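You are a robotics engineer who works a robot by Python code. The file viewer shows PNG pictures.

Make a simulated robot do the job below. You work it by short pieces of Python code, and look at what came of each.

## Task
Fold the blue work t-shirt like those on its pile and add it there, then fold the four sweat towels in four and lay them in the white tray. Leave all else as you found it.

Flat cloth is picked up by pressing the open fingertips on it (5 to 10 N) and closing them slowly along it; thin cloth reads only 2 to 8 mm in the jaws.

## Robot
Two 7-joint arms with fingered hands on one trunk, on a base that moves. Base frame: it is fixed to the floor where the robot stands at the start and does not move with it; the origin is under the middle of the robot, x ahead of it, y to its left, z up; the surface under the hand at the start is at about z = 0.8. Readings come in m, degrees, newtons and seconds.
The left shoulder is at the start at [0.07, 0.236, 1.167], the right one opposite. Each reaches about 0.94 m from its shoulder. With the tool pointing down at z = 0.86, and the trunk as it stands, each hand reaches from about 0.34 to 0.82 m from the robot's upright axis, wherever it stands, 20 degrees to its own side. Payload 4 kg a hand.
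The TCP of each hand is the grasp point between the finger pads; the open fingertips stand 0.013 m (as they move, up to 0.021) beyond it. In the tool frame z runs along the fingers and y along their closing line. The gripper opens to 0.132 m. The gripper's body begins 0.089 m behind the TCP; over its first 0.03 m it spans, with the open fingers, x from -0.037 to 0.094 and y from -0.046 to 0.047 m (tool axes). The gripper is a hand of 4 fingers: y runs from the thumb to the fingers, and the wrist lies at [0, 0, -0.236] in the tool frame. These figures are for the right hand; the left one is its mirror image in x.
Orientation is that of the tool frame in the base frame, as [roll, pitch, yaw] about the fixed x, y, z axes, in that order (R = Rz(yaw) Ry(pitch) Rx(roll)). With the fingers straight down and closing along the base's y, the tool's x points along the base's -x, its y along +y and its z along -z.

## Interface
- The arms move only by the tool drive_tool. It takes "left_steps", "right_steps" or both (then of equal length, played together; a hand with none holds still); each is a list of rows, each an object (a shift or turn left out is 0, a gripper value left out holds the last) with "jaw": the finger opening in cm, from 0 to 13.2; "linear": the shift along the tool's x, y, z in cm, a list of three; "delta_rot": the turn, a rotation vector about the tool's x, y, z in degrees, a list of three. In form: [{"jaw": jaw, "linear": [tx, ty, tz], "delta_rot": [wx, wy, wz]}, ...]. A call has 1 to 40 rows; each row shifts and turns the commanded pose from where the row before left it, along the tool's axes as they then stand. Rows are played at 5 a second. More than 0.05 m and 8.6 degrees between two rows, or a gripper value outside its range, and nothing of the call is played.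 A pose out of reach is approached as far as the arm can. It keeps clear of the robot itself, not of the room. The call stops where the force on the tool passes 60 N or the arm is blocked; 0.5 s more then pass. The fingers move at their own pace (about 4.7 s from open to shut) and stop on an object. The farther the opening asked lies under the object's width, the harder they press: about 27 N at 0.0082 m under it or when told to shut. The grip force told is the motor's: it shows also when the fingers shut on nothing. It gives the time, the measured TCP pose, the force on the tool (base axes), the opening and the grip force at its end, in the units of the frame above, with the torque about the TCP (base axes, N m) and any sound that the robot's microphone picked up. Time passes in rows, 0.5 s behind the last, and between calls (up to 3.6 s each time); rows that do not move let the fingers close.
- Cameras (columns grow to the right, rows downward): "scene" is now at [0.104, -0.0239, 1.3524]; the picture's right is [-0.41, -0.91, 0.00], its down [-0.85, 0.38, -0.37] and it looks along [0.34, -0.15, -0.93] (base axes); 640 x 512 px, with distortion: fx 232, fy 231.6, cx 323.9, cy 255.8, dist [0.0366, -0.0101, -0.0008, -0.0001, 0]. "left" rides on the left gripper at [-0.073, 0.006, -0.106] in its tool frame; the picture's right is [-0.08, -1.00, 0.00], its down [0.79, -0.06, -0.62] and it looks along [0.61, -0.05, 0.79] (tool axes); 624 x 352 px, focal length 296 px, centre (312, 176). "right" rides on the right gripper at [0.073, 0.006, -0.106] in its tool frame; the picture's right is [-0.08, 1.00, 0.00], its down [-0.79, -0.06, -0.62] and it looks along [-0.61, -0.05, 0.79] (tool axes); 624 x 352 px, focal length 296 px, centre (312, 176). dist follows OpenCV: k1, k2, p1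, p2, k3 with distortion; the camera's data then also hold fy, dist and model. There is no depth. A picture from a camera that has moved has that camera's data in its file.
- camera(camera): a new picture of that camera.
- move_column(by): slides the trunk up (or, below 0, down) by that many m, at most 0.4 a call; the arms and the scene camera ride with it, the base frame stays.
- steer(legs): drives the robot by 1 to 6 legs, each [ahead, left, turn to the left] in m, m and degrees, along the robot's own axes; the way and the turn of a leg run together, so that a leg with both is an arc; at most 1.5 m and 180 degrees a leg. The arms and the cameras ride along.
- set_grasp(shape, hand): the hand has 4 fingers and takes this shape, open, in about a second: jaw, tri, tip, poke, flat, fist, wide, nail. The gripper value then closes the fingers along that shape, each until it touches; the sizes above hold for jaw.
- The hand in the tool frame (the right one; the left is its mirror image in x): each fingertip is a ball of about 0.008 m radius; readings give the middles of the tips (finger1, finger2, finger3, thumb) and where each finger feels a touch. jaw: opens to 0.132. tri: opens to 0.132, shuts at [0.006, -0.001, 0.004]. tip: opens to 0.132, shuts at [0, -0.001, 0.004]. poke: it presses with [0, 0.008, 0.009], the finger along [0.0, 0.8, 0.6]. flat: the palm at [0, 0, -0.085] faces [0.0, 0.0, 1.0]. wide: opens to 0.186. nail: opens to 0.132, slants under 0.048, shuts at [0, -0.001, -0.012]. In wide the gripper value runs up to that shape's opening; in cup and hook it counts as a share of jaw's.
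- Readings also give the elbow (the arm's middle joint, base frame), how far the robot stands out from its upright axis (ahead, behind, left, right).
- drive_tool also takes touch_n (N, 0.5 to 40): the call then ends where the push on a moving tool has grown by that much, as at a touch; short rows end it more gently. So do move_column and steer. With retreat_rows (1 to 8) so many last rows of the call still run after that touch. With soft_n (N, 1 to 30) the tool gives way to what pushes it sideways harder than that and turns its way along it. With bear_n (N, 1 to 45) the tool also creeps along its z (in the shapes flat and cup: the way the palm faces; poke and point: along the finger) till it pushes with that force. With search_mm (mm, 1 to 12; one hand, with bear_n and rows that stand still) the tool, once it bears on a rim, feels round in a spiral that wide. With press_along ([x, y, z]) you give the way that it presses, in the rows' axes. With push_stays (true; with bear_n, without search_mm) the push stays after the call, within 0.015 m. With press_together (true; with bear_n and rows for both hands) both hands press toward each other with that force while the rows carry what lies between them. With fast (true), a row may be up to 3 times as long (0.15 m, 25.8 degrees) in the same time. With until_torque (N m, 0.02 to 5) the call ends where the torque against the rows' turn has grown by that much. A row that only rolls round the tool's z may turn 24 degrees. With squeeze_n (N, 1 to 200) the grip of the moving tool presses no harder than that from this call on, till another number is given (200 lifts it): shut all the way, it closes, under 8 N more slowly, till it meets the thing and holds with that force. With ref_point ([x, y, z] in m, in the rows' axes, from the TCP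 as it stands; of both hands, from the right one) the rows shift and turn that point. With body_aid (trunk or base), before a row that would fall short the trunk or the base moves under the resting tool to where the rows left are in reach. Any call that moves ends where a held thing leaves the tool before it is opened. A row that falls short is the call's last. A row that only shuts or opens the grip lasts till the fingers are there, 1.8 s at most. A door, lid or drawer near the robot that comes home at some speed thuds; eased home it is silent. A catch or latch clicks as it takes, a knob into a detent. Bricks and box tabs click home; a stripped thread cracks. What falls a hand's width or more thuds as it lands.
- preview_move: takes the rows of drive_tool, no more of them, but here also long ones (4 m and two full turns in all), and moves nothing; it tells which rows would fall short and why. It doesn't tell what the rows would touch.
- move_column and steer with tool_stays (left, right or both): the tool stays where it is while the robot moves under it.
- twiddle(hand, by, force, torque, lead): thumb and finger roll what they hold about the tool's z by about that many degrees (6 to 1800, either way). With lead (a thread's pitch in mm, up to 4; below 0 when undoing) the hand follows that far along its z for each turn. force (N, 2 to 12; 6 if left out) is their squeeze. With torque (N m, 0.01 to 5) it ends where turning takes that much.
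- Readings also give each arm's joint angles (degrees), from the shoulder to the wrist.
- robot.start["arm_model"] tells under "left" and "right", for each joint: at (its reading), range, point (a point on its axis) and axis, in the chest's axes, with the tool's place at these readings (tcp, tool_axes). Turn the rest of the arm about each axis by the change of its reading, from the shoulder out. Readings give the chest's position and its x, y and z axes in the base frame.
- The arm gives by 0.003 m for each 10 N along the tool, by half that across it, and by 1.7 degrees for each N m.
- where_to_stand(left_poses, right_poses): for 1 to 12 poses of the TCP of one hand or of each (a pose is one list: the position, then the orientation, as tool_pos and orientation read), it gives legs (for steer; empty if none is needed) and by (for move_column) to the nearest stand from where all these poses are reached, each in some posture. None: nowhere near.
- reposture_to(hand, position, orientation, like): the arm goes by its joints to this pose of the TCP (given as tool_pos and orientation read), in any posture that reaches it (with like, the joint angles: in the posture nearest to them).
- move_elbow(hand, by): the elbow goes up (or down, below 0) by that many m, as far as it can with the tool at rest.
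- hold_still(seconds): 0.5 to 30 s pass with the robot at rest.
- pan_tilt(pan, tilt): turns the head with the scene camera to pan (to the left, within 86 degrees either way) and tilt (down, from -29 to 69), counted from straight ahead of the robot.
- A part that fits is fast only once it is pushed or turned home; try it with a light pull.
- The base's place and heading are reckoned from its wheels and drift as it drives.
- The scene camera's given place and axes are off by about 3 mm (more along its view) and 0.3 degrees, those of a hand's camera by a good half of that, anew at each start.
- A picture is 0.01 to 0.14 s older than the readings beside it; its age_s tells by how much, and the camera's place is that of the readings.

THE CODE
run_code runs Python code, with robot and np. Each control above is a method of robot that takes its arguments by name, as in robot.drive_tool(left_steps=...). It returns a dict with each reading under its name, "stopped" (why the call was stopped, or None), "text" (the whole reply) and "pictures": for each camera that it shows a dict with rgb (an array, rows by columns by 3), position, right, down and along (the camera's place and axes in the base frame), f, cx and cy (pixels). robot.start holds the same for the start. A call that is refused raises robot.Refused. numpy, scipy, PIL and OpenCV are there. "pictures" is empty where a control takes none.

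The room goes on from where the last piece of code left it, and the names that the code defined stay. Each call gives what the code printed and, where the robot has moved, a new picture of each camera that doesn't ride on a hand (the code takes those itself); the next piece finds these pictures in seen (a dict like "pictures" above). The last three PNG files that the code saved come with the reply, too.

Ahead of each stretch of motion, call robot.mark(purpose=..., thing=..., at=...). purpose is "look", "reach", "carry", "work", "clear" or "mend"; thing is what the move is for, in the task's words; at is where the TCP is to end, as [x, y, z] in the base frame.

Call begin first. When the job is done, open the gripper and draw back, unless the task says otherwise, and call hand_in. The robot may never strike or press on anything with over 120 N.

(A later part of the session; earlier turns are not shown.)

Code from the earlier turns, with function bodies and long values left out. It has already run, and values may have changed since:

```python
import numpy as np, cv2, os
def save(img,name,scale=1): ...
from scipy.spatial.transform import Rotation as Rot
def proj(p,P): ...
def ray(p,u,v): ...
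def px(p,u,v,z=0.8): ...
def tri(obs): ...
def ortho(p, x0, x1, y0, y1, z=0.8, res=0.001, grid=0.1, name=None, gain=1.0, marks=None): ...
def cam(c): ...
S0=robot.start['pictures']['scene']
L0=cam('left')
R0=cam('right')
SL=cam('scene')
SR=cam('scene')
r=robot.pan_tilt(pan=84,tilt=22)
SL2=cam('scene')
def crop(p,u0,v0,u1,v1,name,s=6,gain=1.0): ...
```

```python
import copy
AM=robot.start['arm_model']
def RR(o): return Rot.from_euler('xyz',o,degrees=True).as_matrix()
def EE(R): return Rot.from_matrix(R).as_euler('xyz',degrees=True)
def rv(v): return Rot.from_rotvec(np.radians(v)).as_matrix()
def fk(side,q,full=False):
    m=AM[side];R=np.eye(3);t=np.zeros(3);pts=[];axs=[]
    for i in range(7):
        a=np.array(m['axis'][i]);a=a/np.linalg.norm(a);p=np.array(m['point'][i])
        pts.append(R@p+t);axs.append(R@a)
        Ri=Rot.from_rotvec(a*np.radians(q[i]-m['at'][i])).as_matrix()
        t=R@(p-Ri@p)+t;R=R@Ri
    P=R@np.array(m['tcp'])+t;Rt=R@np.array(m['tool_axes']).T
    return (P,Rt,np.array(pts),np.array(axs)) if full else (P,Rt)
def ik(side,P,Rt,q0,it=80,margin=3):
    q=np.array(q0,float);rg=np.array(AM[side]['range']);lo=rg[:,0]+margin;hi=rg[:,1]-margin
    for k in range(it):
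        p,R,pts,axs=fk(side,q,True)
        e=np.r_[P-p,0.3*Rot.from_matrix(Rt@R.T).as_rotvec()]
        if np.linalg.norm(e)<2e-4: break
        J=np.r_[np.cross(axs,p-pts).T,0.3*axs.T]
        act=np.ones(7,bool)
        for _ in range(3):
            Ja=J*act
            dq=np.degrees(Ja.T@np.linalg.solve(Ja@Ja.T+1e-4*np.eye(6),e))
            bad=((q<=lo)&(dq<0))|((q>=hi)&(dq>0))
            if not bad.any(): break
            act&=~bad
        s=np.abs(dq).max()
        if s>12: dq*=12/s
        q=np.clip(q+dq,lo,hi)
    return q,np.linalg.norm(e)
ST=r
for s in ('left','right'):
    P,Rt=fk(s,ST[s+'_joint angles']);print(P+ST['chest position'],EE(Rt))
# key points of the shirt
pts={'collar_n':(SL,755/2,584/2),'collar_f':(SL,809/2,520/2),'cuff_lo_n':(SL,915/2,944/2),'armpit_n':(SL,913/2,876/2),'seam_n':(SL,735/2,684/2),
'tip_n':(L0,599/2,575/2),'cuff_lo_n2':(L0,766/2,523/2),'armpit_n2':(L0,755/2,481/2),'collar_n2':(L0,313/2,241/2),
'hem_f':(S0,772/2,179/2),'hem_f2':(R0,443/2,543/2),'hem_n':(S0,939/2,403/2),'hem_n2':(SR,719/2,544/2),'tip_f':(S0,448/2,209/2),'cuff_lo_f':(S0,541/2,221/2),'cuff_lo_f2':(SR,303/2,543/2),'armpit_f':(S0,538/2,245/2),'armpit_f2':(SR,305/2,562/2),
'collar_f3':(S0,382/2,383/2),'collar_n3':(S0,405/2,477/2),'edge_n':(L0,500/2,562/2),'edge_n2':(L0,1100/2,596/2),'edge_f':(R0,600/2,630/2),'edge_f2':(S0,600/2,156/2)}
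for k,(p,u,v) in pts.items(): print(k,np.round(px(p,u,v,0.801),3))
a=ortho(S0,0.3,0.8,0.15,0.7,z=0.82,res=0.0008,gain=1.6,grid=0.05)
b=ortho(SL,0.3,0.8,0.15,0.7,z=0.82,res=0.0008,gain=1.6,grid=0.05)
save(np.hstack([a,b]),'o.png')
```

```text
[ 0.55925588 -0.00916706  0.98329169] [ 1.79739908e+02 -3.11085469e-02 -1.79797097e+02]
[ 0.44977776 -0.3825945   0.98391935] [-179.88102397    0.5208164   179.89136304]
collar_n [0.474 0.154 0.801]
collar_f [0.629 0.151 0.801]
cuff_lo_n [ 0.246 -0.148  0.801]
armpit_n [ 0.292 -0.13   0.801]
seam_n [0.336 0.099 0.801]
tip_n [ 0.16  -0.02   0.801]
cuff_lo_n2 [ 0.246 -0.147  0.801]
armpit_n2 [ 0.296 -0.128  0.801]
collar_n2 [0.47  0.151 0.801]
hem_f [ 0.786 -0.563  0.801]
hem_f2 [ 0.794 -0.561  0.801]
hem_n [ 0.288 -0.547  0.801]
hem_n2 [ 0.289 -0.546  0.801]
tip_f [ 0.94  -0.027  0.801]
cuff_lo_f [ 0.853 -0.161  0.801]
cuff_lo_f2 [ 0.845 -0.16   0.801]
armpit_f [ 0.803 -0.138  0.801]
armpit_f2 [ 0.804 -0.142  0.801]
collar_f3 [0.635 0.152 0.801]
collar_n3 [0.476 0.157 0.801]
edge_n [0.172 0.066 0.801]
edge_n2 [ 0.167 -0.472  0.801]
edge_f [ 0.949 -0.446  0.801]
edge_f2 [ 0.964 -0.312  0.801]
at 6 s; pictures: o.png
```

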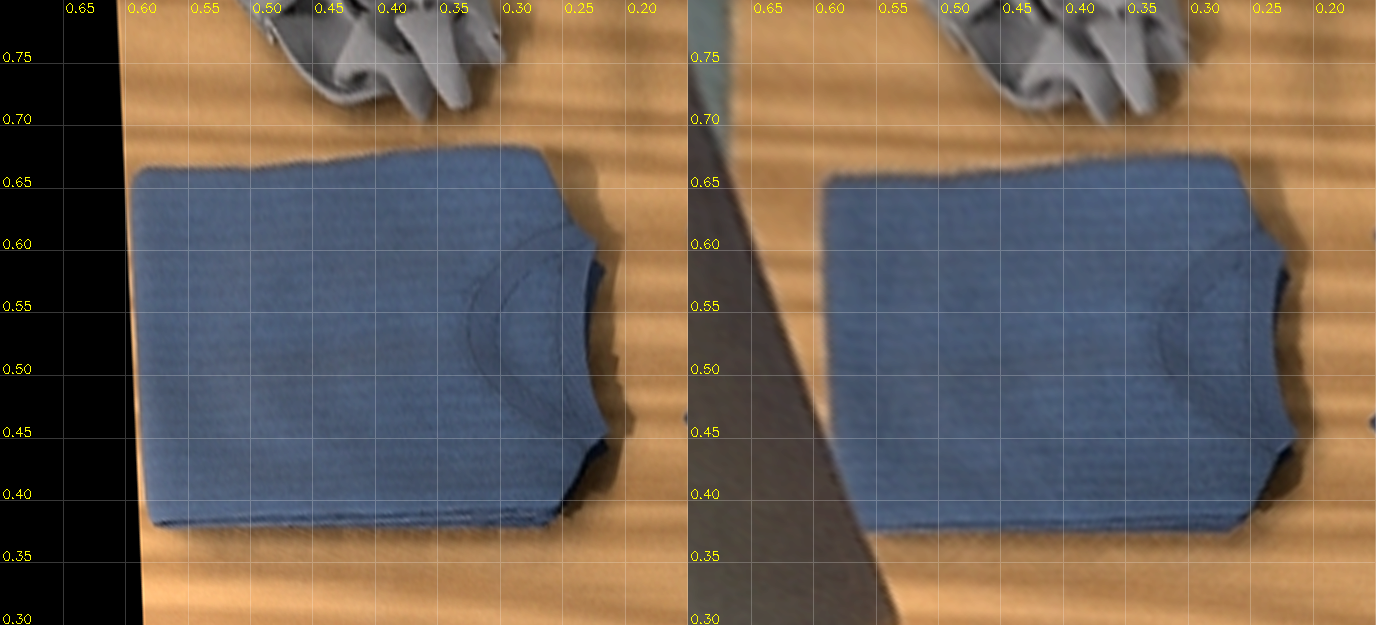

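```python
from scipy.interpolate import PchipInterpolator
from scipy.spatial.transform import Slerp
def upd(r):
    global ST
    ST=r; return r
def pose(s): return np.array(ST[s+'_tool_pos']),RR(ST[s+'_orientation'])
def Rdown(yaw,tilt=0,tdir=0):
    # yaw: heading of thumb->fingers line; tilt: fingers lean toward heading tdir
    a=np.radians(yaw);y=np.array([np.cos(a),np.sin(a),0]);z=np.array([0,0,-1.]);R=np.stack([np.cross(y,z),y,z],1)
    d=np.array([np.cos(np.radians(tdir)),np.sin(np.radians(tdir)),0])
    return rv(np.cross(z,d)*tilt)@R
def torows(P0,R0,Ps,Rs,jaws=None):
    rows=[]
    for i,(P,R) in enumerate(zip(Ps,Rs)):
        row={'linear':[float(x) for x in np.round(R0.T@(P-P0)*100,4)],'delta_rot':[float(x) for x in np.round(np.degrees(Rot.from_matrix(R0.T@R).as_rotvec()),4)]}
        if jaws is not None and jaws[i] is not None: row['jaw']=float(jaws[i])
        rows.append(row);P0,R0=P,R
    return rows
def plan(way,step=0.04,rstep=7.5,nmin=2):
    # way: {side:[(P,R or None),...]} equal counts; returns {side:(Ps,Rs)}
    K={}
    for s,w in way.items():
        P0,R0=pose(s);Ps=[P0];Rs=[R0]
        for P,R in w:
            Ps.append(np.array(P,float) if P is not None else Ps[-1]);Rs.append(R if R is not None else Rs[-1])
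        K[s]=(np.array(Ps),Rot.from_matrix(np.array(Rs)))
    n=len(next(iter(K.values()))[0])
    dt=np.array([max(max(np.linalg.norm(K[s][0][i+1]-K[s][0][i])/step,np.degrees((K[s][1][i].inv()*K[s][1][i+1]).magnitude())/rstep,0.3) for s in K) for i in range(n-1)])
    T=np.r_[0,np.cumsum(dt)]
    tt=np.linspace(0,T[-1],600);D={}
    for s in K:
        P=PchipInterpolator(T,K[s][0])(tt) if n>2 else K[s][0][0]+np.outer(tt/T[-1],K[s][0][1]-K[s][0][0])
        D[s]=(P,Slerp(T,K[s][1])(np.clip(tt,0,T[-1])))
    c=np.max([np.maximum(np.linalg.norm(np.diff(D[s][0],axis=0),axis=1)/step,np.degrees((D[s][1][:-1].inv()*D[s][1][1:]).magnitude())/rstep) for s in K],axis=0)+1e-7
    C=np.r_[0,np.cumsum(c)]
    N=max(nmin,int(np.ceil(C[-1]))+(1 if C[-1]>3 else 0))
    w=np.ones(N)
    if N>4: w[0]=w[-1]=0.5
    u=np.cumsum(w)/w.sum()*C[-1]
    ts=np.clip(np.interp(u,C,tt),0,T[-1])
    out={}
    for s in K:
        P=np.stack([np.interp(ts,tt,D[s][0][:,k]) for k in range(3)],1)
        out[s]=(P,Slerp(T,K[s][1])(ts).as_matrix())
    return out
def mkrows(pl,jaw=None):
    kw={}
    for s,(P,R) in pl.items():
        j=None
        if jaw is not None:
            js=jaw.get(s) if isinstance(jaw,dict) else jaw
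            if js is not None: j=[js]*len(P) if np.isscalar(js) else list(js)
        kw[s+'_steps']=torows(*pose(s),P,R,j)
    return kw
def brief(r=None):
    r=r or ST
    print('t',r['clock'],'stopped:',r['stopped'],'base',r['robot x, y, heading'],'chest z',r['chest position'][2])
    for s in ('left','right'):
        print(' ',s,r[s+'_tool_pos'],r[s+'_orientation'],'F',r[s+'_force'],'gap',r[s+'_finger_gap'],'grip',r[s+'_gripper_force'],'q',r[s+'_joint angles'])
    ex=[k for k in r if k not in robot.start and k!='pictures']
    for k in ex: print('  *',k,r[k])
def go(way,jaw=None,step=0.04,rstep=7.5,check=True,**kw):
    pl=plan(way,step,rstep);rows=mkrows(pl,jaw)
    n=len(next(iter(rows.values())))
    if check and n<=40:
        pv=robot.preview_move(**rows)
        global PV;PV=pv
        if not pvok(pv): print('PREVIEW:',pv['text']);raise RuntimeError('preview')
    for i in range(0,n,40):
        r=upd(robot.drive_tool(**{k:v[i:i+40] for k,v in rows.items()},**kw))
        if r['stopped']: break
    return r
def chest_frame(bx,by,bh,cz):
    Rb=rv([0,0,bh]);return np.array([bx,by,0])+Rb@np.array([0.004,-0.002,0])+[0,0,cz],Rb
def ikpath(s,Ps,Rs,base,cz=None,q0=None,verbose=True):
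    c,Rb=chest_frame(*base,cz or ST['chest position'][2]);q=q0 if q0 is not None else ST[s+'_joint angles'];worst=0
    for P,R in zip(Ps,Rs):
        q,e=ik(s,Rb.T@(np.array(P)-c),Rb.T@R,q);worst=max(worst,e)
        if verbose: print(s,np.round(P,3),np.round(q),round(e,4))
    return q,worst
print('wall',px(SL2,800/2,640/2,0),px(SL2,820/2,662/2,0))
for bx in (-0.05,-0.1):
    print('base',bx)
    ikpath('left',[[.5+bx,-.2,.95],[.35,-.1,.9],[.205,-.03,.82],[.41,-.03,1.0],[.61,-.03,.83]],[Rdown(90),Rdown(45),Rdown(0),Rdown(0),Rdown(0)],(bx,-0.28,0))
    ikpath('right',[[.45+bx,-.66,.95],[.35,-.6,.9],[.32,-.53,.82],[.41,-.53,.9],[.5,-.53,.83]],[Rdown(90),Rdown(45),Rdown(0),Rdown(0),Rdown(0)],(bx,-0.28,0))
pl=plan({'left':[([0.3,0.25,0.86],Rdown(0))],'right':[([0.42,-0.25,0.86],Rdown(0))]})
pv=robot.preview_move(**mkrows(pl));print({k:v for k,v in pv.items() if k!='pictures'})
```

```text
wall [0.98555067 1.85892802 0.        ] [1.01031399 1.6991034  0.        ]
base -0.05
left [ 0.45 -0.2   0.95] [ 121.   20. -114.  105.  -71.   25.  -98.] 0.0
left [ 0.35 -0.1   0.9 ] [ 124.   39. -122.  132.  -66.   14. -137.] 0.0
left [ 0.205 -0.03   0.82 ] [  96.   43. -113.  141.  -81.   -5. -169.] 0.0788
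left [ 0.41 -0.03  1.  ] [ 131.   42. -110.  136.  -81.   19. -169.] 0.1054
left [ 0.61 -0.03  0.83] [ 120.    9. -144.   94.  -49.   17. -169.] 0.1707
right [ 0.4  -0.66  0.95] [-26. 130.  20. 118. -62.  26.  51.] 0.0
right [ 0.35 -0.6   0.9 ] [-33. 128.  27. 131. -60.  15. 110.] 0.0
right [ 0.32 -0.53  0.82] [-55. 134.  38. 136. -55.  -0. 169.] 0.0001
right [ 0.41 -0.53  0.9 ] [-48. 139.  42. 121. -60.  18. 162.] 0.0
right [ 0.5  -0.53  0.83] [-63. 144.  44. 101. -56.  16. 151.] 0.0111
base -0.1
left [ 0.4  -0.2   0.95] [ 121.   20. -114.  105.  -71.   25.  -98.] 0.0
left [ 0.35 -0.1   0.9 ] [ 124.   36. -124.  122.  -65.   16. -144.] 0.0
left [ 0.205 -0.03   0.82 ] [ 124.   28. -144.  141.  -51.   -2. -169.] 0.0568
left [ 0.41 -0.03  1.  ] [ 152.   21. -144.  125.  -47.   27. -169.] 0.1126
left [ 0.61 -0.03  0.83] [ 120.   16. -144.   97.  -41.    8. -169.] 0.1908
right [ 0.35 -0.66  0.95] [-26. 130.  20. 118. -62.  26.  51.] 0.0
right [ 0.35 -0.6   0.9 ] [-39. 132.  30. 121. -59.  18. 106.] 0.0
right [ 0.32 -0.53  0.82] [-56. 138.  38. 126. -53.   5. 165.] 0.0
right [ 0.41 -0.53  0.9 ] [-50. 144.  41. 110. -58.  22. 157.] 0.0001
right [ 0.5  -0.53  0.83] [-63. 144.  44.  96. -54.  18. 147.] 0.0368
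{'stopped': None, 'text': 'left hand would fall short: row 12, 13, 14 (row 12: joint 4 at its end (1 is at the shoulder); short by 0.015 m and 3.0 degrees; the last pose is in reach with the trunk moved by 0.1 m; with body_aid the robot looks for a place from which the rows are in reach)\nleft fingertips at the last pose, as now bent (base frame): [[0.373, 0.228, 0.854], [0.373, 0.251, 0.854], [0.373, 0.274, 0.854], [0.223, 0.251, 0.855]]\nright fingertips at the last pose, as now bent (base frame): [[0.493, -0.226, 0.855], [0.493, -0.249, 0.855], [0.493, -0.272, 0.855], [0.344, -0.249, 0.856]]', 'left hand would fall short': 'row 12, 13, 14 (row 12: joint 4 at its end (1 is at the shoulder); short by 0.015 m and 3.0 degrees; the last pose is in reach with the trunk moved by 0.1 m; with body_aid the robot looks for a place from which the rows are in reach)', 'left fingertips at the last pose, as now bent (base frame)': [[0.373, 0.228, 0.854], [0.373, 0.251, 0.854], [0.373, 0.274, 0.854], [0.223, 0.251, 0.855]], 'right fingertips at the last pose, as now bent (base frame)': [[0.493, -0.226, 0.855], [0.493, -0.249, 0.855], [0.493, -0.272, 0.855], [0.344, -0.249, 0.856]]}
at 6 s; pictures: scene
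```

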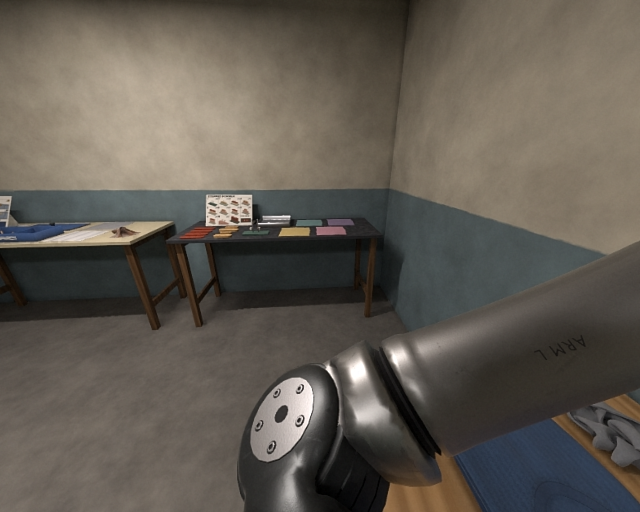

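```python
def pvok(pv): return not any('short' in k for k in pv if k not in('text',))
rng=np.random.default_rng(0)
def sols(s,P,R,n=40):
    rg=np.array(AM[s]['range']);out=[]
    for i in range(n):
        q,e=ik(s,np.array(P),R,rng.uniform(rg[:,0],rg[:,1]),it=60)
        if e<1e-3: out.append(q)
    return out
for s,P in (('right',[0.42,-0.25,0.86-1.267]),('left',[0.32,0.25,0.86-1.267]),('right',[0.70,-0.25,0.82-1.22])):
    print(s,P)
    ss=sols(s,P,Rdown(180),40)
    ss.sort(key=lambda q:fk(s,q,True)[2][3][2])
    for q in ss: print('  ',np.round(q),np.round(fk(s,q,True)[2][3],2))
```

```text
right [0.42, -0.25, -0.4069999999999999]
   [ 80.  54. -96. 119. -81. -12. -26.] [ 0.29 -0.5  -0.04]
   [ 80.  54. -96. 119. -80. -12. -26.] [ 0.29 -0.5  -0.04]
   [ 82.  54. -98. 119. -80. -11. -26.] [ 0.3  -0.5  -0.04]
   [  94.   52. -114.  120.  -71.   -8.  -24.] [ 0.31 -0.49  0.  ]
   [ 108.   45. -134.  121.  -57.   -4.  -20.] [ 0.32 -0.47  0.06]
   [ 115.   40. -144.  122.  -49.   -2.  -18.] [ 0.33 -0.44  0.09]
   [-63. 143.  32. 122. -45.  -1. -17.] [ 0.34 -0.43  0.11]
   [-63. 143.  32. 122. -45.  -1. -17.] [ 0.34 -0.43  0.11]
   [-62. 144.  30. 122. -43.  -0. -16.] [ 0.34 -0.43  0.11]
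   [-62. 144.  30. 122. -43.  -0. -16.] [ 0.34 -0.43  0.11]
   [-62. 144.  30. 122. -43.  -0. -16.] [ 0.34 -0.43  0.11]
   [-62. 144.  30. 122. -43.  -0. -16.] [ 0.34 -0.43  0.11]
left [0.32, 0.25, -0.4069999999999999]
   [  79.   60. -100.  138.  -81.  -18.  -13.] [ 0.26  0.52 -0.04]
   [  79.   60. -100.  138.  -81.  -18.  -13.] [ 0.27  0.52 -0.04]
   [  81.   60. -102.  138.  -80.  -18.  -13.] [ 0.27  0.52 -0.04]
   [  81.   60. -102.  138.  -80.  -18.  -13.] [ 0.27  0.52 -0.04]
   [  89.   58. -112.  138.  -75.  -17.  -13.] [ 0.27  0.52 -0.02]
   [  91.   58. -114.  138.  -74.  -17.  -13.] [ 0.28  0.52 -0.01]
   [  98.   56. -123.  138.  -68.  -16.  -12.] [0.29 0.51 0.01]
   [ 105.   52. -133.  138.  -62.  -15.  -11.] [0.3  0.5  0.04]
   [-63. 137.  30. 139. -48. -14. -10.] [0.32 0.46 0.1 ]
   [-63. 138.  30. 139. -48. -14. -10.] [0.32 0.46 0.1 ]
   [-63. 138.  30. 139. -48. -14. -10.] [0.32 0.46 0.1 ]
   [-63. 138.  30. 139. -48. -14. -10.] [0.32 0.46 0.1 ]
   [-59. 144.  23. 139. -39. -13.  -9.] [0.33 0.43 0.12]
   [-59. 144.  23. 139. -39. -13.  -9.] [0.33 0.43 0.12]
right [0.7, -0.25, -0.4]
   [  47.    1.   -3.   55.   12. -103.  169.] [ 0.34 -0.24 -0.21]
   [  47.    1.   -3.   55.   12. -103.  169.] [ 0.34 -0.24 -0.21]
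   [  47.    1.   -3.   55.   14. -103.  167.] [ 0.35 -0.24 -0.21]
   [  47.    1.    5.   55.  -16. -103. -169.] [ 0.35 -0.24 -0.21]
   [  47.    1.    5.   55.  -16. -103. -169.] [ 0.35 -0.24 -0.21]
   [  47.    1.    5.   55.  -16. -103. -169.] [ 0.35 -0.24 -0.21]
   [  47.    1.    5.   55.  -16. -103. -169.] [ 0.35 -0.24 -0.21]
   [  48.    1.   -4.   55.   17. -103.  165.] [ 0.35 -0.24 -0.21]
   [  48.    1.    6.   55.  -17. -103. -168.] [ 0.35 -0.24 -0.21]
   [  48.    1.   -4.   55.   18. -103.  164.] [ 0.35 -0.24 -0.21]
   [ 57.  -2. -10.  36.  63. -98. 124.] [ 0.38 -0.22 -0.16]
   [ 60.  -3.  -7.  32.  68. -95. 119.] [ 0.38 -0.21 -0.15]
   [  60.    6.    8.   32.  -68.  -95. -121.] [ 0.38 -0.27 -0.15]
   [  85.    5. -116.   16.  -77.   24.  -75.] [ 0.41 -0.24 -0.05]
   [  85.    5. -116.   16.  -77.   24.  -75.] [ 0.41 -0.24 -0.05]
   [ 85.  -2. 117.  16.  77.  24.  72.] [ 0.41 -0.25 -0.05]
   [  89.    9. -125.   30.  -70.   29.  -64.] [ 0.41 -0.27 -0.02]
   [  92.   10. -133.   37.  -63.   34.  -56.] [ 0.41 -0.27 -0.01]
   [ 92.  -8. 133.  37.  63.  34.  53.] [ 0.42 -0.21 -0.01]
   [ 96.  -7. 144.  45.  51.  40.  41.] [ 0.42 -0.21  0.01]
   [  96.   10. -144.   45.  -51.   40.  -44.] [ 0.41 -0.28  0.01]
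   [ 96.  -7. 144.  45.  51.  40.  41.] [ 0.42 -0.21  0.01]
   [ 96.  -7. 144.  45.  51.  40.  41.] [ 0.42 -0.21  0.01]
   [ 96.  -7. 144.  45.  51.  40.  41.] [ 0.42 -0.21  0.01]
   [ 96.  -7. 144.  45.  51.  40.  41.] [ 0.42 -0.21  0.01]
   [ 96.  -7. 144.  45.  51.  40.  41.] [ 0.42 -0.21  0.01]
   [ 96.  -7. 144.  45.  51.  40.  41.] [ 0.42 -0.21  0.01]
at 6 s; pictures: none, as the robot has not moved
```

```python
print(SL['position'],SR['position'])
robot.mark(purpose="reach",thing="blue work t-shirt",at=[0.21,-0.03,0.85])
upd(robot.pan_tilt(pan=0,tilt=52))
upd(robot.steer(legs=[[-0.10,-0.28,0]]))
upd(robot.move_column(by=0.10))
brief()
S1=cam('scene');L1=cam('left');R1=cam('right')
print(S1['position'])
ortho(S1,0.1,1.0,-1.4,0.7,res=0.0013,name='o.png',gain=1.3)
save(L1['rgb'],'l.png',2)
```

```text
[0.1114 0.0484 1.3739] [ 0.0989 -0.0677  1.3806]
t 12.6 stopped: None base [-0.0989, -0.2777, -0.4] chest z 1.267
  left [0.4594, -0.2884, 1.0809] [179.6, -0.3, -179.8] F [0.0, 0.2, 0.1] gap 0.1318 grip 0.1 q [121.0, 1.5, -115.9, 78.3, -72.6, 35.3, -104.8]
  right [0.3487, -0.6615, 1.0816] [180.0, 0.2, 179.9] F [-0.1, 0.0, 0.0] gap 0.132 grip 0.1 q [-21.9, 131.0, 20.4, 116.6, -64.8, 29.4, 48.9]
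[ 0.0265 -0.2795  1.4709]
at 13 s; pictures: scene, o.png, l.png
```

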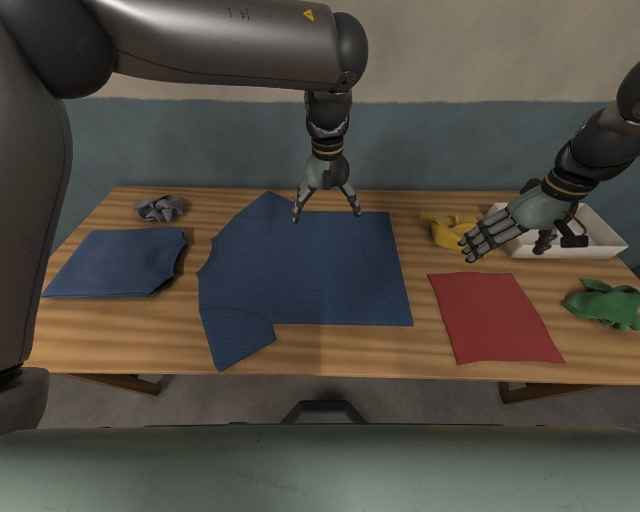

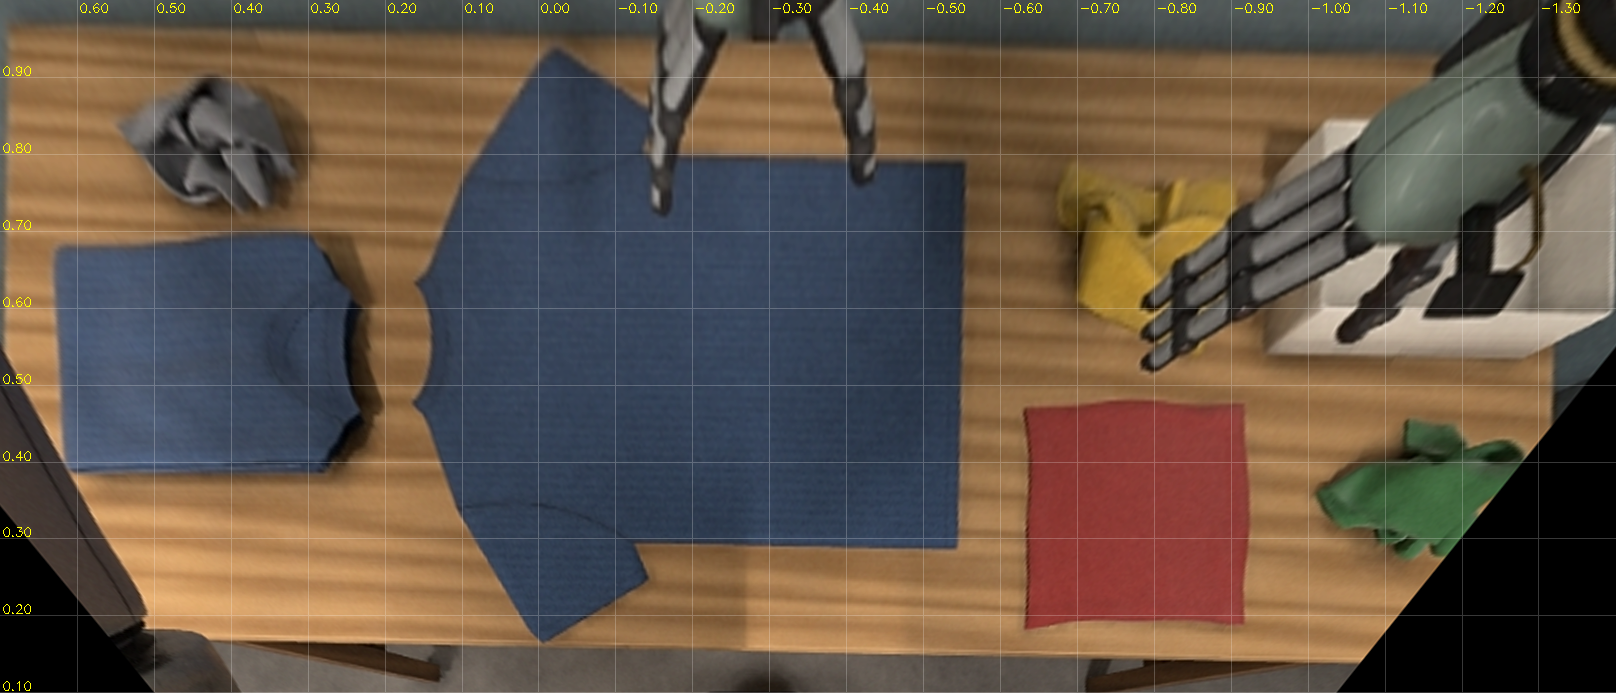

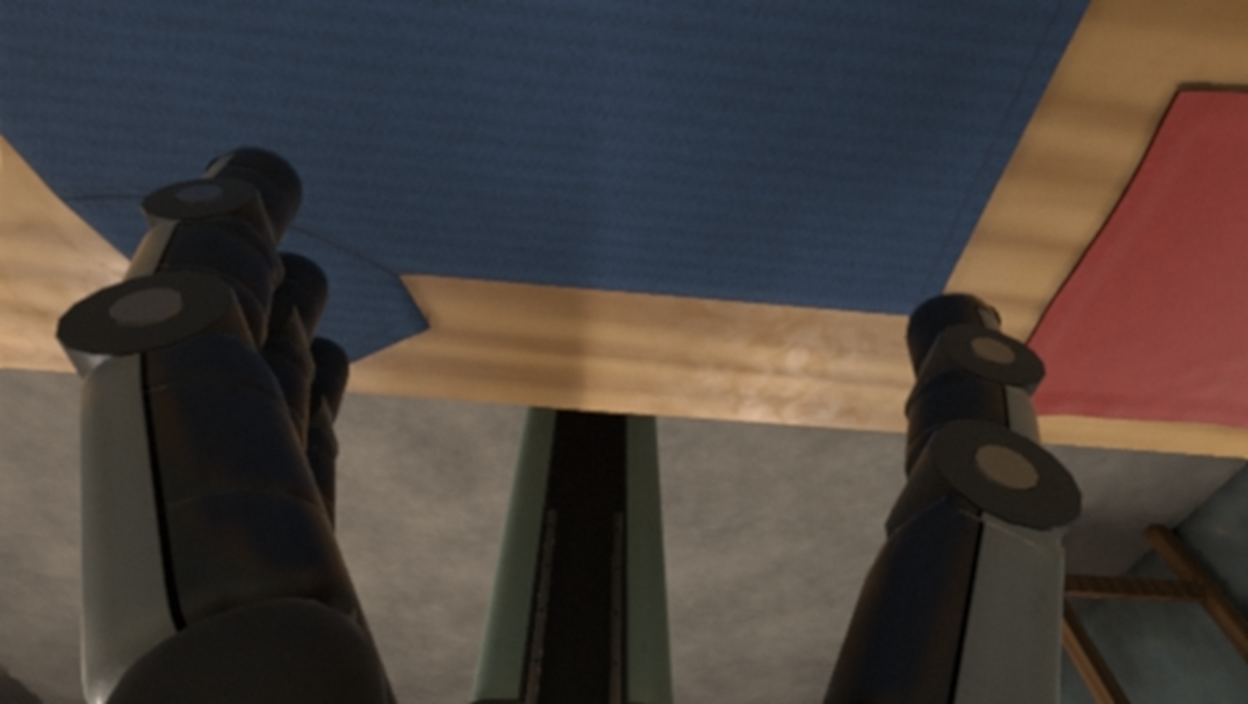

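```python
def base(): return tuple(ST['robot x, y, heading'])
Pm=np.array([0.36,-0.57,0.98]);Rm=Rdown(160)
q,e=ikpath('right',[Pm],[Rm],base(),q0=[105,45,-130,120,-58,0,-20])
robot.mark(purpose="reach",thing="blue work t-shirt",at=[0.325,-0.515,0.865])
upd(robot.reposture_to(hand='right',position=[float(x) for x in Pm],orientation=[float(x) for x in EE(Rm)],like=[float(x) for x in q]))
brief()
pl=plan({'left':[([0.33,-0.13,0.99],Rdown(125)),([0.212,-0.015,0.865],Rdown(170))],'right':[([0.34,-0.54,0.93],Rdown(170)),([0.325,-0.515,0.865],Rdown(181))]},step=0.03,rstep=6)
rows=mkrows(pl,4.0);print(len(rows['left_steps']))
print(robot.preview_move(**rows)['text'])
```

```text
right [ 0.36 -0.57  0.98] [ 122.   52. -127.  119.  -72.   11.   -8.] 0.0
t 19.1 stopped: None base [-0.0989, -0.2777, -0.4] chest z 1.2674
  left [0.4591, -0.2883, 1.0815] [179.7, -0.2, -179.8] F [-0.1, 0.1, 0.2] gap 0.1318 grip 0.1 q [121.0, 1.5, -115.8, 78.4, -72.6, 35.3, -104.7]
  right [0.3599, -0.5703, 0.9793] [179.8, 0.3, -110.0] F [0.0, 0.3, -0.2] gap 0.132 grip 0.1 q [122.7, 52.1, -128.2, 118.4, -70.7, 11.9, -8.4]
16
every row is in reach
left fingertips at the last pose, as now bent (base frame): [[0.142, 0.022, 0.86], [0.138, -0.001, 0.86], [0.134, -0.023, 0.86], [0.286, -0.027, 0.861]]
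right fingertips at the last pose, as now bent (base frame): [[0.252, -0.54, 0.86], [0.251, -0.517, 0.86], [0.251, -0.494, 0.86], [0.4, -0.514, 0.861]]
at 19 s; pictures: scene
```

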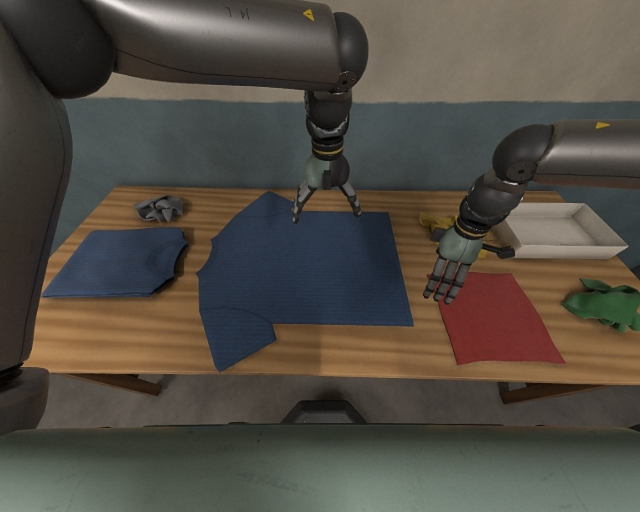

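```python
S2=seen['scene']
upd(robot.drive_tool(**rows));brief()
print(ST['left_fingertips'],ST['right_fingertips'])
def tips(s):
    P,R=pose(s);return np.array([P+R@np.array(t) for t in ST[s+'_fingertips']])
def draw(p,pts,s=2,gain=1.2,col=(255,0,255)):
    im=np.clip(p['rgb']*float(gain),0,255).astype(np.uint8)
    im=cv2.resize(im,None,fx=s,fy=s,interpolation=cv2.INTER_CUBIC)
    for P in pts:
        uv=proj(p,P)
        if np.isfinite(uv).all(): cv2.drawMarker(im,(int((uv[0]+.5)*s),int((uv[1]+.5)*s)),col,cv2.MARKER_CROSS,10,1)
    return im
def hands(name='h.png',z=0.801,s=2,gain=1.3):
    global L,Rr
    L=cam('left');Rr=cam('right');ims=[]
    for sd,p in (('left',L),('right',Rr)):
        t=tips(sd);t2=t.copy();t2[:,2]=z
        ims.append(draw(p,list(t2) if z else [],s,gain))
    save(np.vstack(ims),name)
hands()
print(tips('left'),tips('right'))
```

```text
t 22.9 stopped: None base [-0.0989, -0.2777, -0.4] chest z 1.2663
  left [0.2116, -0.0133, 0.8645] [179.9, 0.0, -100.1] F [-0.1, 0.1, 0.2] gap 0.04 grip 0.1 q [103.3, 58.5, -128.9, 140.2, -66.4, -16.0, -24.2]
  right [0.3257, -0.5148, 0.8656] [-179.8, -0.4, -89.0] F [0.0, 0.2, 0.2] gap 0.0408 grip 0.0 q [102.7, 45.9, -124.3, 120.4, -64.2, -5.0, -20.2]
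  * left joints allow a turn about the tool's z of [150.0, -190.0]
  * right joints allow a turn about the tool's z of [190.0, -150.0]
[[-0.0226, 0.028, 0.0049], [0.0001, 0.0282, 0.0048], [0.0232, 0.0286, 0.0051], [-0.0003, -0.0305, 0.0031]] [[0.0225, 0.0279, 0.0049], [-0.0006, 0.0275, 0.0056], [-0.0227, 0.0286, 0.0045], [0.0001, -0.0306, 0.0023]]
[[ 0.18798882  0.01386153  0.85964888]
 [ 0.18381127 -0.00845165  0.85974923]
 [ 0.17936598 -0.03112343  0.85944992]
 [ 0.24167458 -0.01835238  0.86134677]] [[ 0.2982148  -0.53781753  0.86075984]
 [ 0.29821412 -0.51471946  0.85989999]
 [ 0.29672464 -0.49263498  0.86084183]
 [ 0.35630519 -0.51438111  0.86340758]]
at 23 s; pictures: scene, h.png
```

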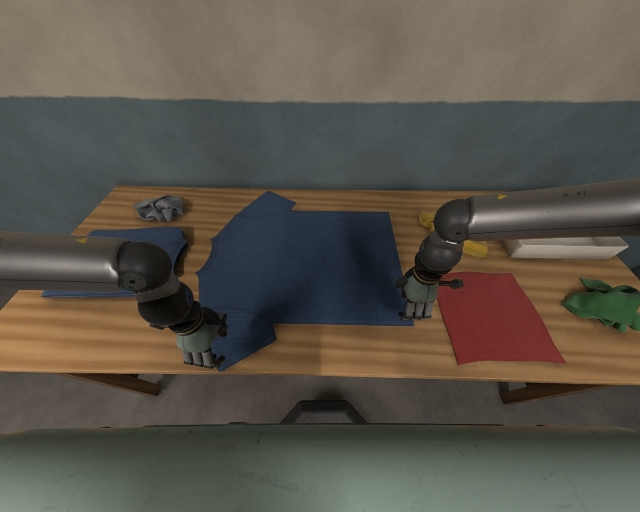

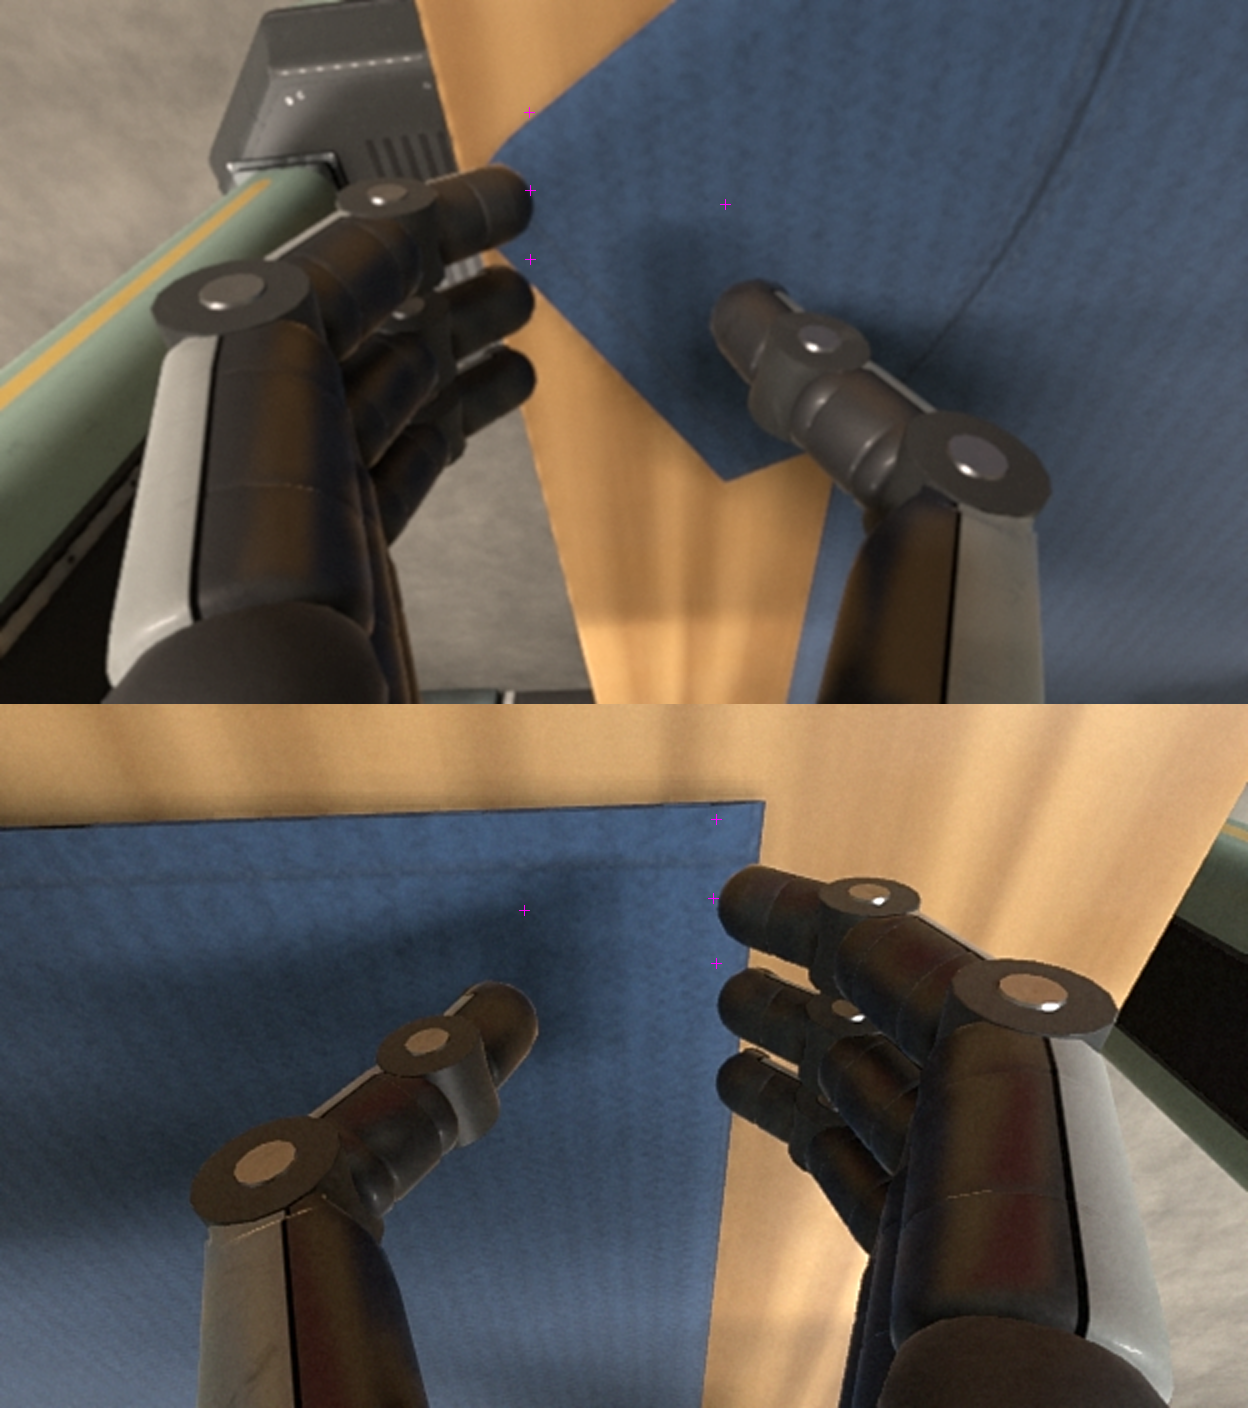

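```python
def az(p,u,v):
    d=ray(p,u,v);return p['position'][:2],d[:2]/np.linalg.norm(d[:2])
def inter(a,b):
    t=np.linalg.solve(np.stack([a[1],-b[1]],1),b[0]-a[0]);return a[0]+t[0]*a[1]
la=az(L,0,622/2);la2=az(L,135/2,470/2);print(la,la2)
ra=az(Rr,1240/2,(875-704)/2);rb=az(Rr,1240/2,(1118-704)/2);rc=az(Rr,1240/2,(1178-704)/2)
l0a=az(L1,545/2,600/2);l0b=az(L1,628/2,600/2);l0c=az(L1,490/2,600/2)
print(inter(la,l0a),inter(ra,l0b),inter(rb,l0a),inter(rc,l0c),inter(la,rb))
print('hem corner',px(Rr,765/2,(801-704)/2,0.801),'cuff lo',px(L,725/2,481/2,0.801))
print('tip',px(L,492/2,160/2,0.801),px(L,675/2,0,0.801),px(L,500/2,258/2,0.801), 'table edge',px(L,430/2,50/2,0.8),px(L,590/2,680/2,0.8))
for tl in (0,20,30,40):
  for bx in (0.0,0.08):
    print(tl,bx)
    ikpath('left',[[0.59,-0.02,0.83]],[Rdown(190,tl,180)],(bx,-0.28,0))
    ikpath('right',[[0.47,-0.52,0.83]],[Rdown(180,tl,180)],(bx,-0.28,0))
```

```text
(array([0.2194, 0.0592]), array([-0.79717426, -0.60374929])) (array([0.2194, 0.0592]), array([-0.79400008, -0.60791765]))
[-0.17514294 -0.23961173] [-0.24205002 -0.34939538] [-0.1359142  -0.24203089] [-0.1729317  -0.17234781] [-0.15711958 -0.22596153]
hem corner [ 0.2848542  -0.54180782  0.801     ] cuff lo [ 0.24272611 -0.14751141  0.801     ]
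tip [0.17481016 0.0014612  0.801     ] [0.22922744 0.03640538 0.801     ] [ 0.16987493 -0.03019782  0.801     ] table edge [0.16526501 0.03118645 0.8       ] [ 0.15788179 -0.33732374  0.8       ]
0 0.0
left [ 0.59 -0.02  0.83] [  95.   33. -123.   80.  -61.    9.  -32.] 0.0
right [ 0.47 -0.52  0.83] [  98.   42. -125.  109.  -60.   -4.  -26.] 0.0
0 0.08
left [ 0.59 -0.02  0.83] [  97.   42. -124.  100.  -61.    0.  -23.] 0.0
right [ 0.47 -0.52  0.83] [  98.   48. -127.  124.  -61.  -12.  -19.] 0.0
20 0.0
left [ 0.59 -0.02  0.83] [  89.   10. -139.   40.  -74.   46.  -51.] 0.0001
right [ 0.47 -0.52  0.83] [  95.   31. -126.   87.  -68.   23.  -36.] 0.0
20 0.08
left [ 0.59 -0.02  0.83] [  94.   28. -127.   75.  -71.   27.  -35.] 0.0
right [ 0.47 -0.52  0.83] [  96.   39. -126.  106.  -67.   14.  -26.] 0.0
30 0.0
left [ 0.59 -0.02  0.83] [  81.    1. -144.   20.  -81.   58.  -70.] 0.0619
right [ 0.47 -0.52  0.83] [  93.   22. -130.   73.  -74.   37.  -45.] 0.0002
30 0.08
left [ 0.59 -0.02  0.83] [  91.   16. -135.   56.  -78.   44.  -47.] 0.0
right [ 0.47 -0.52  0.83] [  94.   33. -127.   95.  -71.   27.  -33.] 0.0
40 0.0
left [ 0.59 -0.02  0.83] [  89.    7. -144.   43.  -71.   63.  -51.] 0.1093
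right [ 0.47 -0.52  0.83] [  89.    9. -144.   53.  -81.   57.  -61.] 0.0001
40 0.08
left [ 0.59 -0.02  0.83] [  89.   10. -144.   49.  -81.   56.  -54.] 0.0254
right [ 0.47 -0.52  0.83] [  92.   25. -131.   82.  -76.   39.  -42.] 0.0001
at 23 s; pictures: none, as the robot has not moved
```

```python
robot.mark(purpose="reach",thing="blue work t-shirt",at=[0.209,-0.014,0.814])
go({'left':[([0.209,-0.014,0.821],Rdown(170,1.5,170))],'right':[([0.323,-0.514,0.821],Rdown(181,1.5,181))]},step=0.02)
z=[{'linear':[0,0,0]} for i in range(6)]
r=upd(robot.drive_tool(left_steps=z,right_steps=z,bear_n=7));print(r['text'])
hands(z=None)
```

```text
clock: 26.1
left_tool_pos: [0.2095, -0.0147, 0.814]
left_orientation: [179.1, -0.2, -100.1]
left_force: [0.1, 0.9, 8.4]
left_mean force: [-0.12, 0.11, 2.54]
left_wrist_torque: [-0.07, -0.17, 0.03]
left_finger_gap: 0.0402
left_gripper_force: 0.0
left_shape: jaw
left_fingertips: [[-0.0226, 0.028, 0.0049], [0.0001, 0.0282, 0.0048], [0.0232, 0.0286, 0.0051], [0.0006, -0.0288, 0.0034]]
left_joint angles: [89.5, 58.1, -124.0, 133.4, -64.0, -22.2, -30.1]
left_elbow: [0.1741, 0.2381, 1.2489]
right_tool_pos: [0.3233, -0.5148, 0.8169]
right_orientation: [179.1, -0.1, -89.1]
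right_force: [0.5, -0.8, 8.4]
right_mean force: [0.65, -0.18, 4.36]
right_wrist_torque: [-0.08, -0.24, -0.04]
right_finger_gap: 0.0408
right_gripper_force: 0.0
right_shape: jaw
right_fingertips: [[0.0225, 0.0279, 0.0049], [-0.0006, 0.0275, 0.0056], [-0.0227, 0.0286, 0.0045], [0.0001, -0.0306, 0.0023]]
right_joint angles: [94.0, 44.9, -123.1, 114.8, -61.5, -8.8, -24.2]
right_elbow: [0.2331, -0.7399, 1.269]
left joints allow a turn about the tool's z of: [140.0, -200.0]
right joints allow a turn about the tool's z of: [200.0, -150.0]
trunk travel left (down, up): [-0.746, 0.194]
robot x, y, heading: [-0.0989, -0.2777, -0.4]
stands out: [0.5, 0.29, 0.59, 0.54]
chest position: [-0.1007, -0.2782, 1.2683]
chest axes: [[1.0, -0.0001, -0.0007], [0.0001, 1.0, -0.0001], [0.0007, 0.0001, 1.0]]
head pan, tilt: [0.0, 51.9]
at 26 s; pictures: scene, h.png
```

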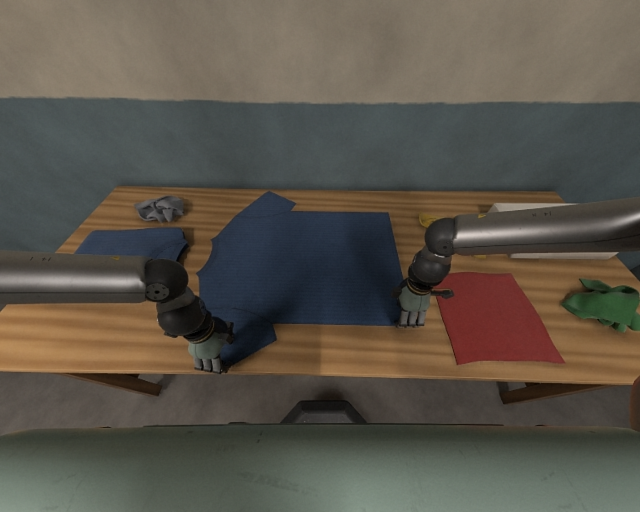

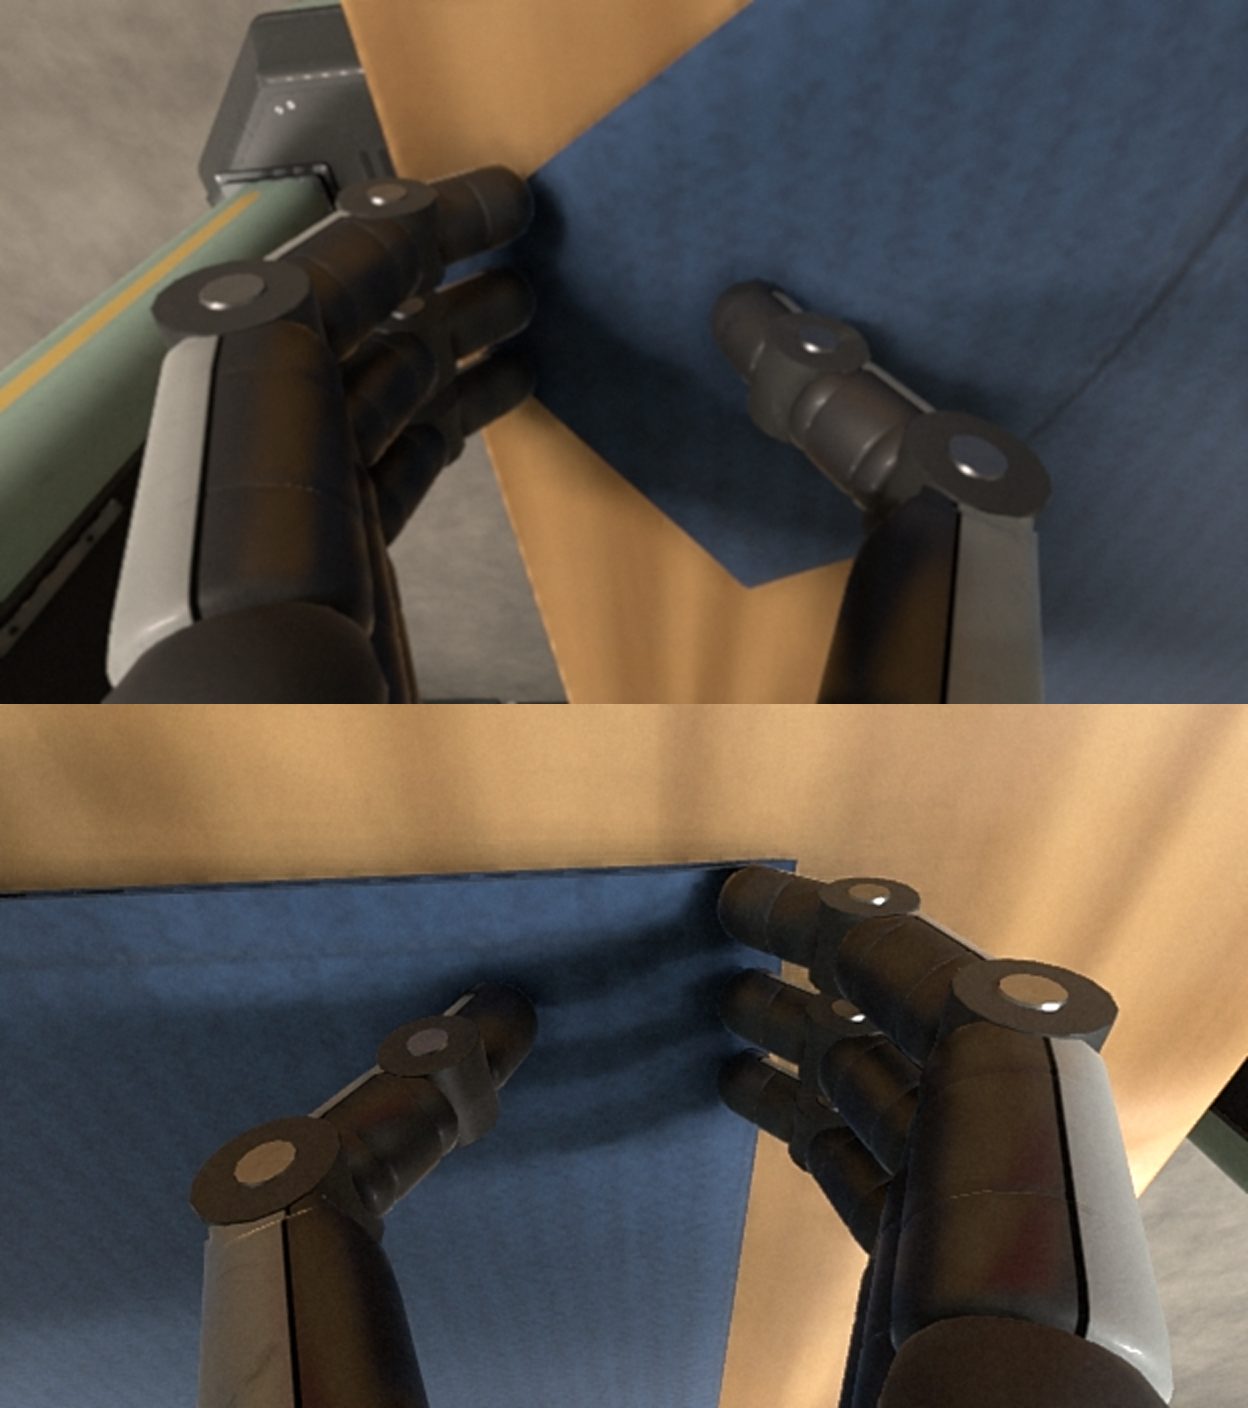

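```python
def cop(s):
    F=np.array(ST[s+'_force']);T=np.array(ST[s+'_wrist_torque']);P,R=pose(s)
    r=np.array([-T[1],T[0],0])/max(F[2],0.5);return np.round(R.T@r,3),F[2]
robot.mark(purpose="work",thing="blue work t-shirt",at=[0.225,-0.017,0.814])
kw={}
for s,yaw in (('left',170),('right',181)):
    P,R=pose(s)
    d=np.degrees(Rot.from_matrix(Rdown(yaw,1.5,yaw).T@Rdown(yaw)).as_rotvec())
    kw[s+'_steps']=[{'delta_rot':[float(x) for x in d]}]+[{'linear':[0,0,0]}]*3
upd(robot.drive_tool(**kw,bear_n=7));brief();print(cop('left'),cop('right'))
if abs(cop('left')[0][1])<0.02 and abs(cop('right')[0][1])<0.02:
    js=list(np.linspace(4,0,11)[1:])
    z=[{'jaw':float(j),'linear':[0,-0.17,0]} for j in js]+[{'jaw':0.0}]*3
    upd(robot.drive_tool(left_steps=z,right_steps=z,bear_n=7));print(ST['text'])
hands(z=None)
```

```text
t 27.4 stopped: None base [-0.0989, -0.2777, -0.4] chest z 1.2682
  left [0.2086, -0.0145, 0.8139] [-180.0, -0.2, -100.1] F [-1.3, 1.2, 10.8] gap 0.0396 grip 0.0 q [89.3, 58.8, -124.1, 134.1, -63.6, -23.5, -30.3]
  right [0.3231, -0.5149, 0.8169] [179.9, -0.2, -89.2] F [0.2, 0.0, 6.2] gap 0.0396 grip 0.0 q [94.0, 45.2, -123.2, 115.6, -61.2, -10.0, -23.9]
  * left_mean force [-0.1, 1.16, 6.54]
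  * right_mean force [0.19, -0.29, 7.05]
  * left joints allow a turn about the tool's z of [140.0, -200.0]
  * right joints allow a turn about the tool's z of [200.0, -150.0]
(array([0.004, 0.009, 0.   ]), np.float64(10.8)) (array([ 0.012, -0.022,  0.   ]), np.float64(6.2))
at 27 s; pictures: scene, h.png
```

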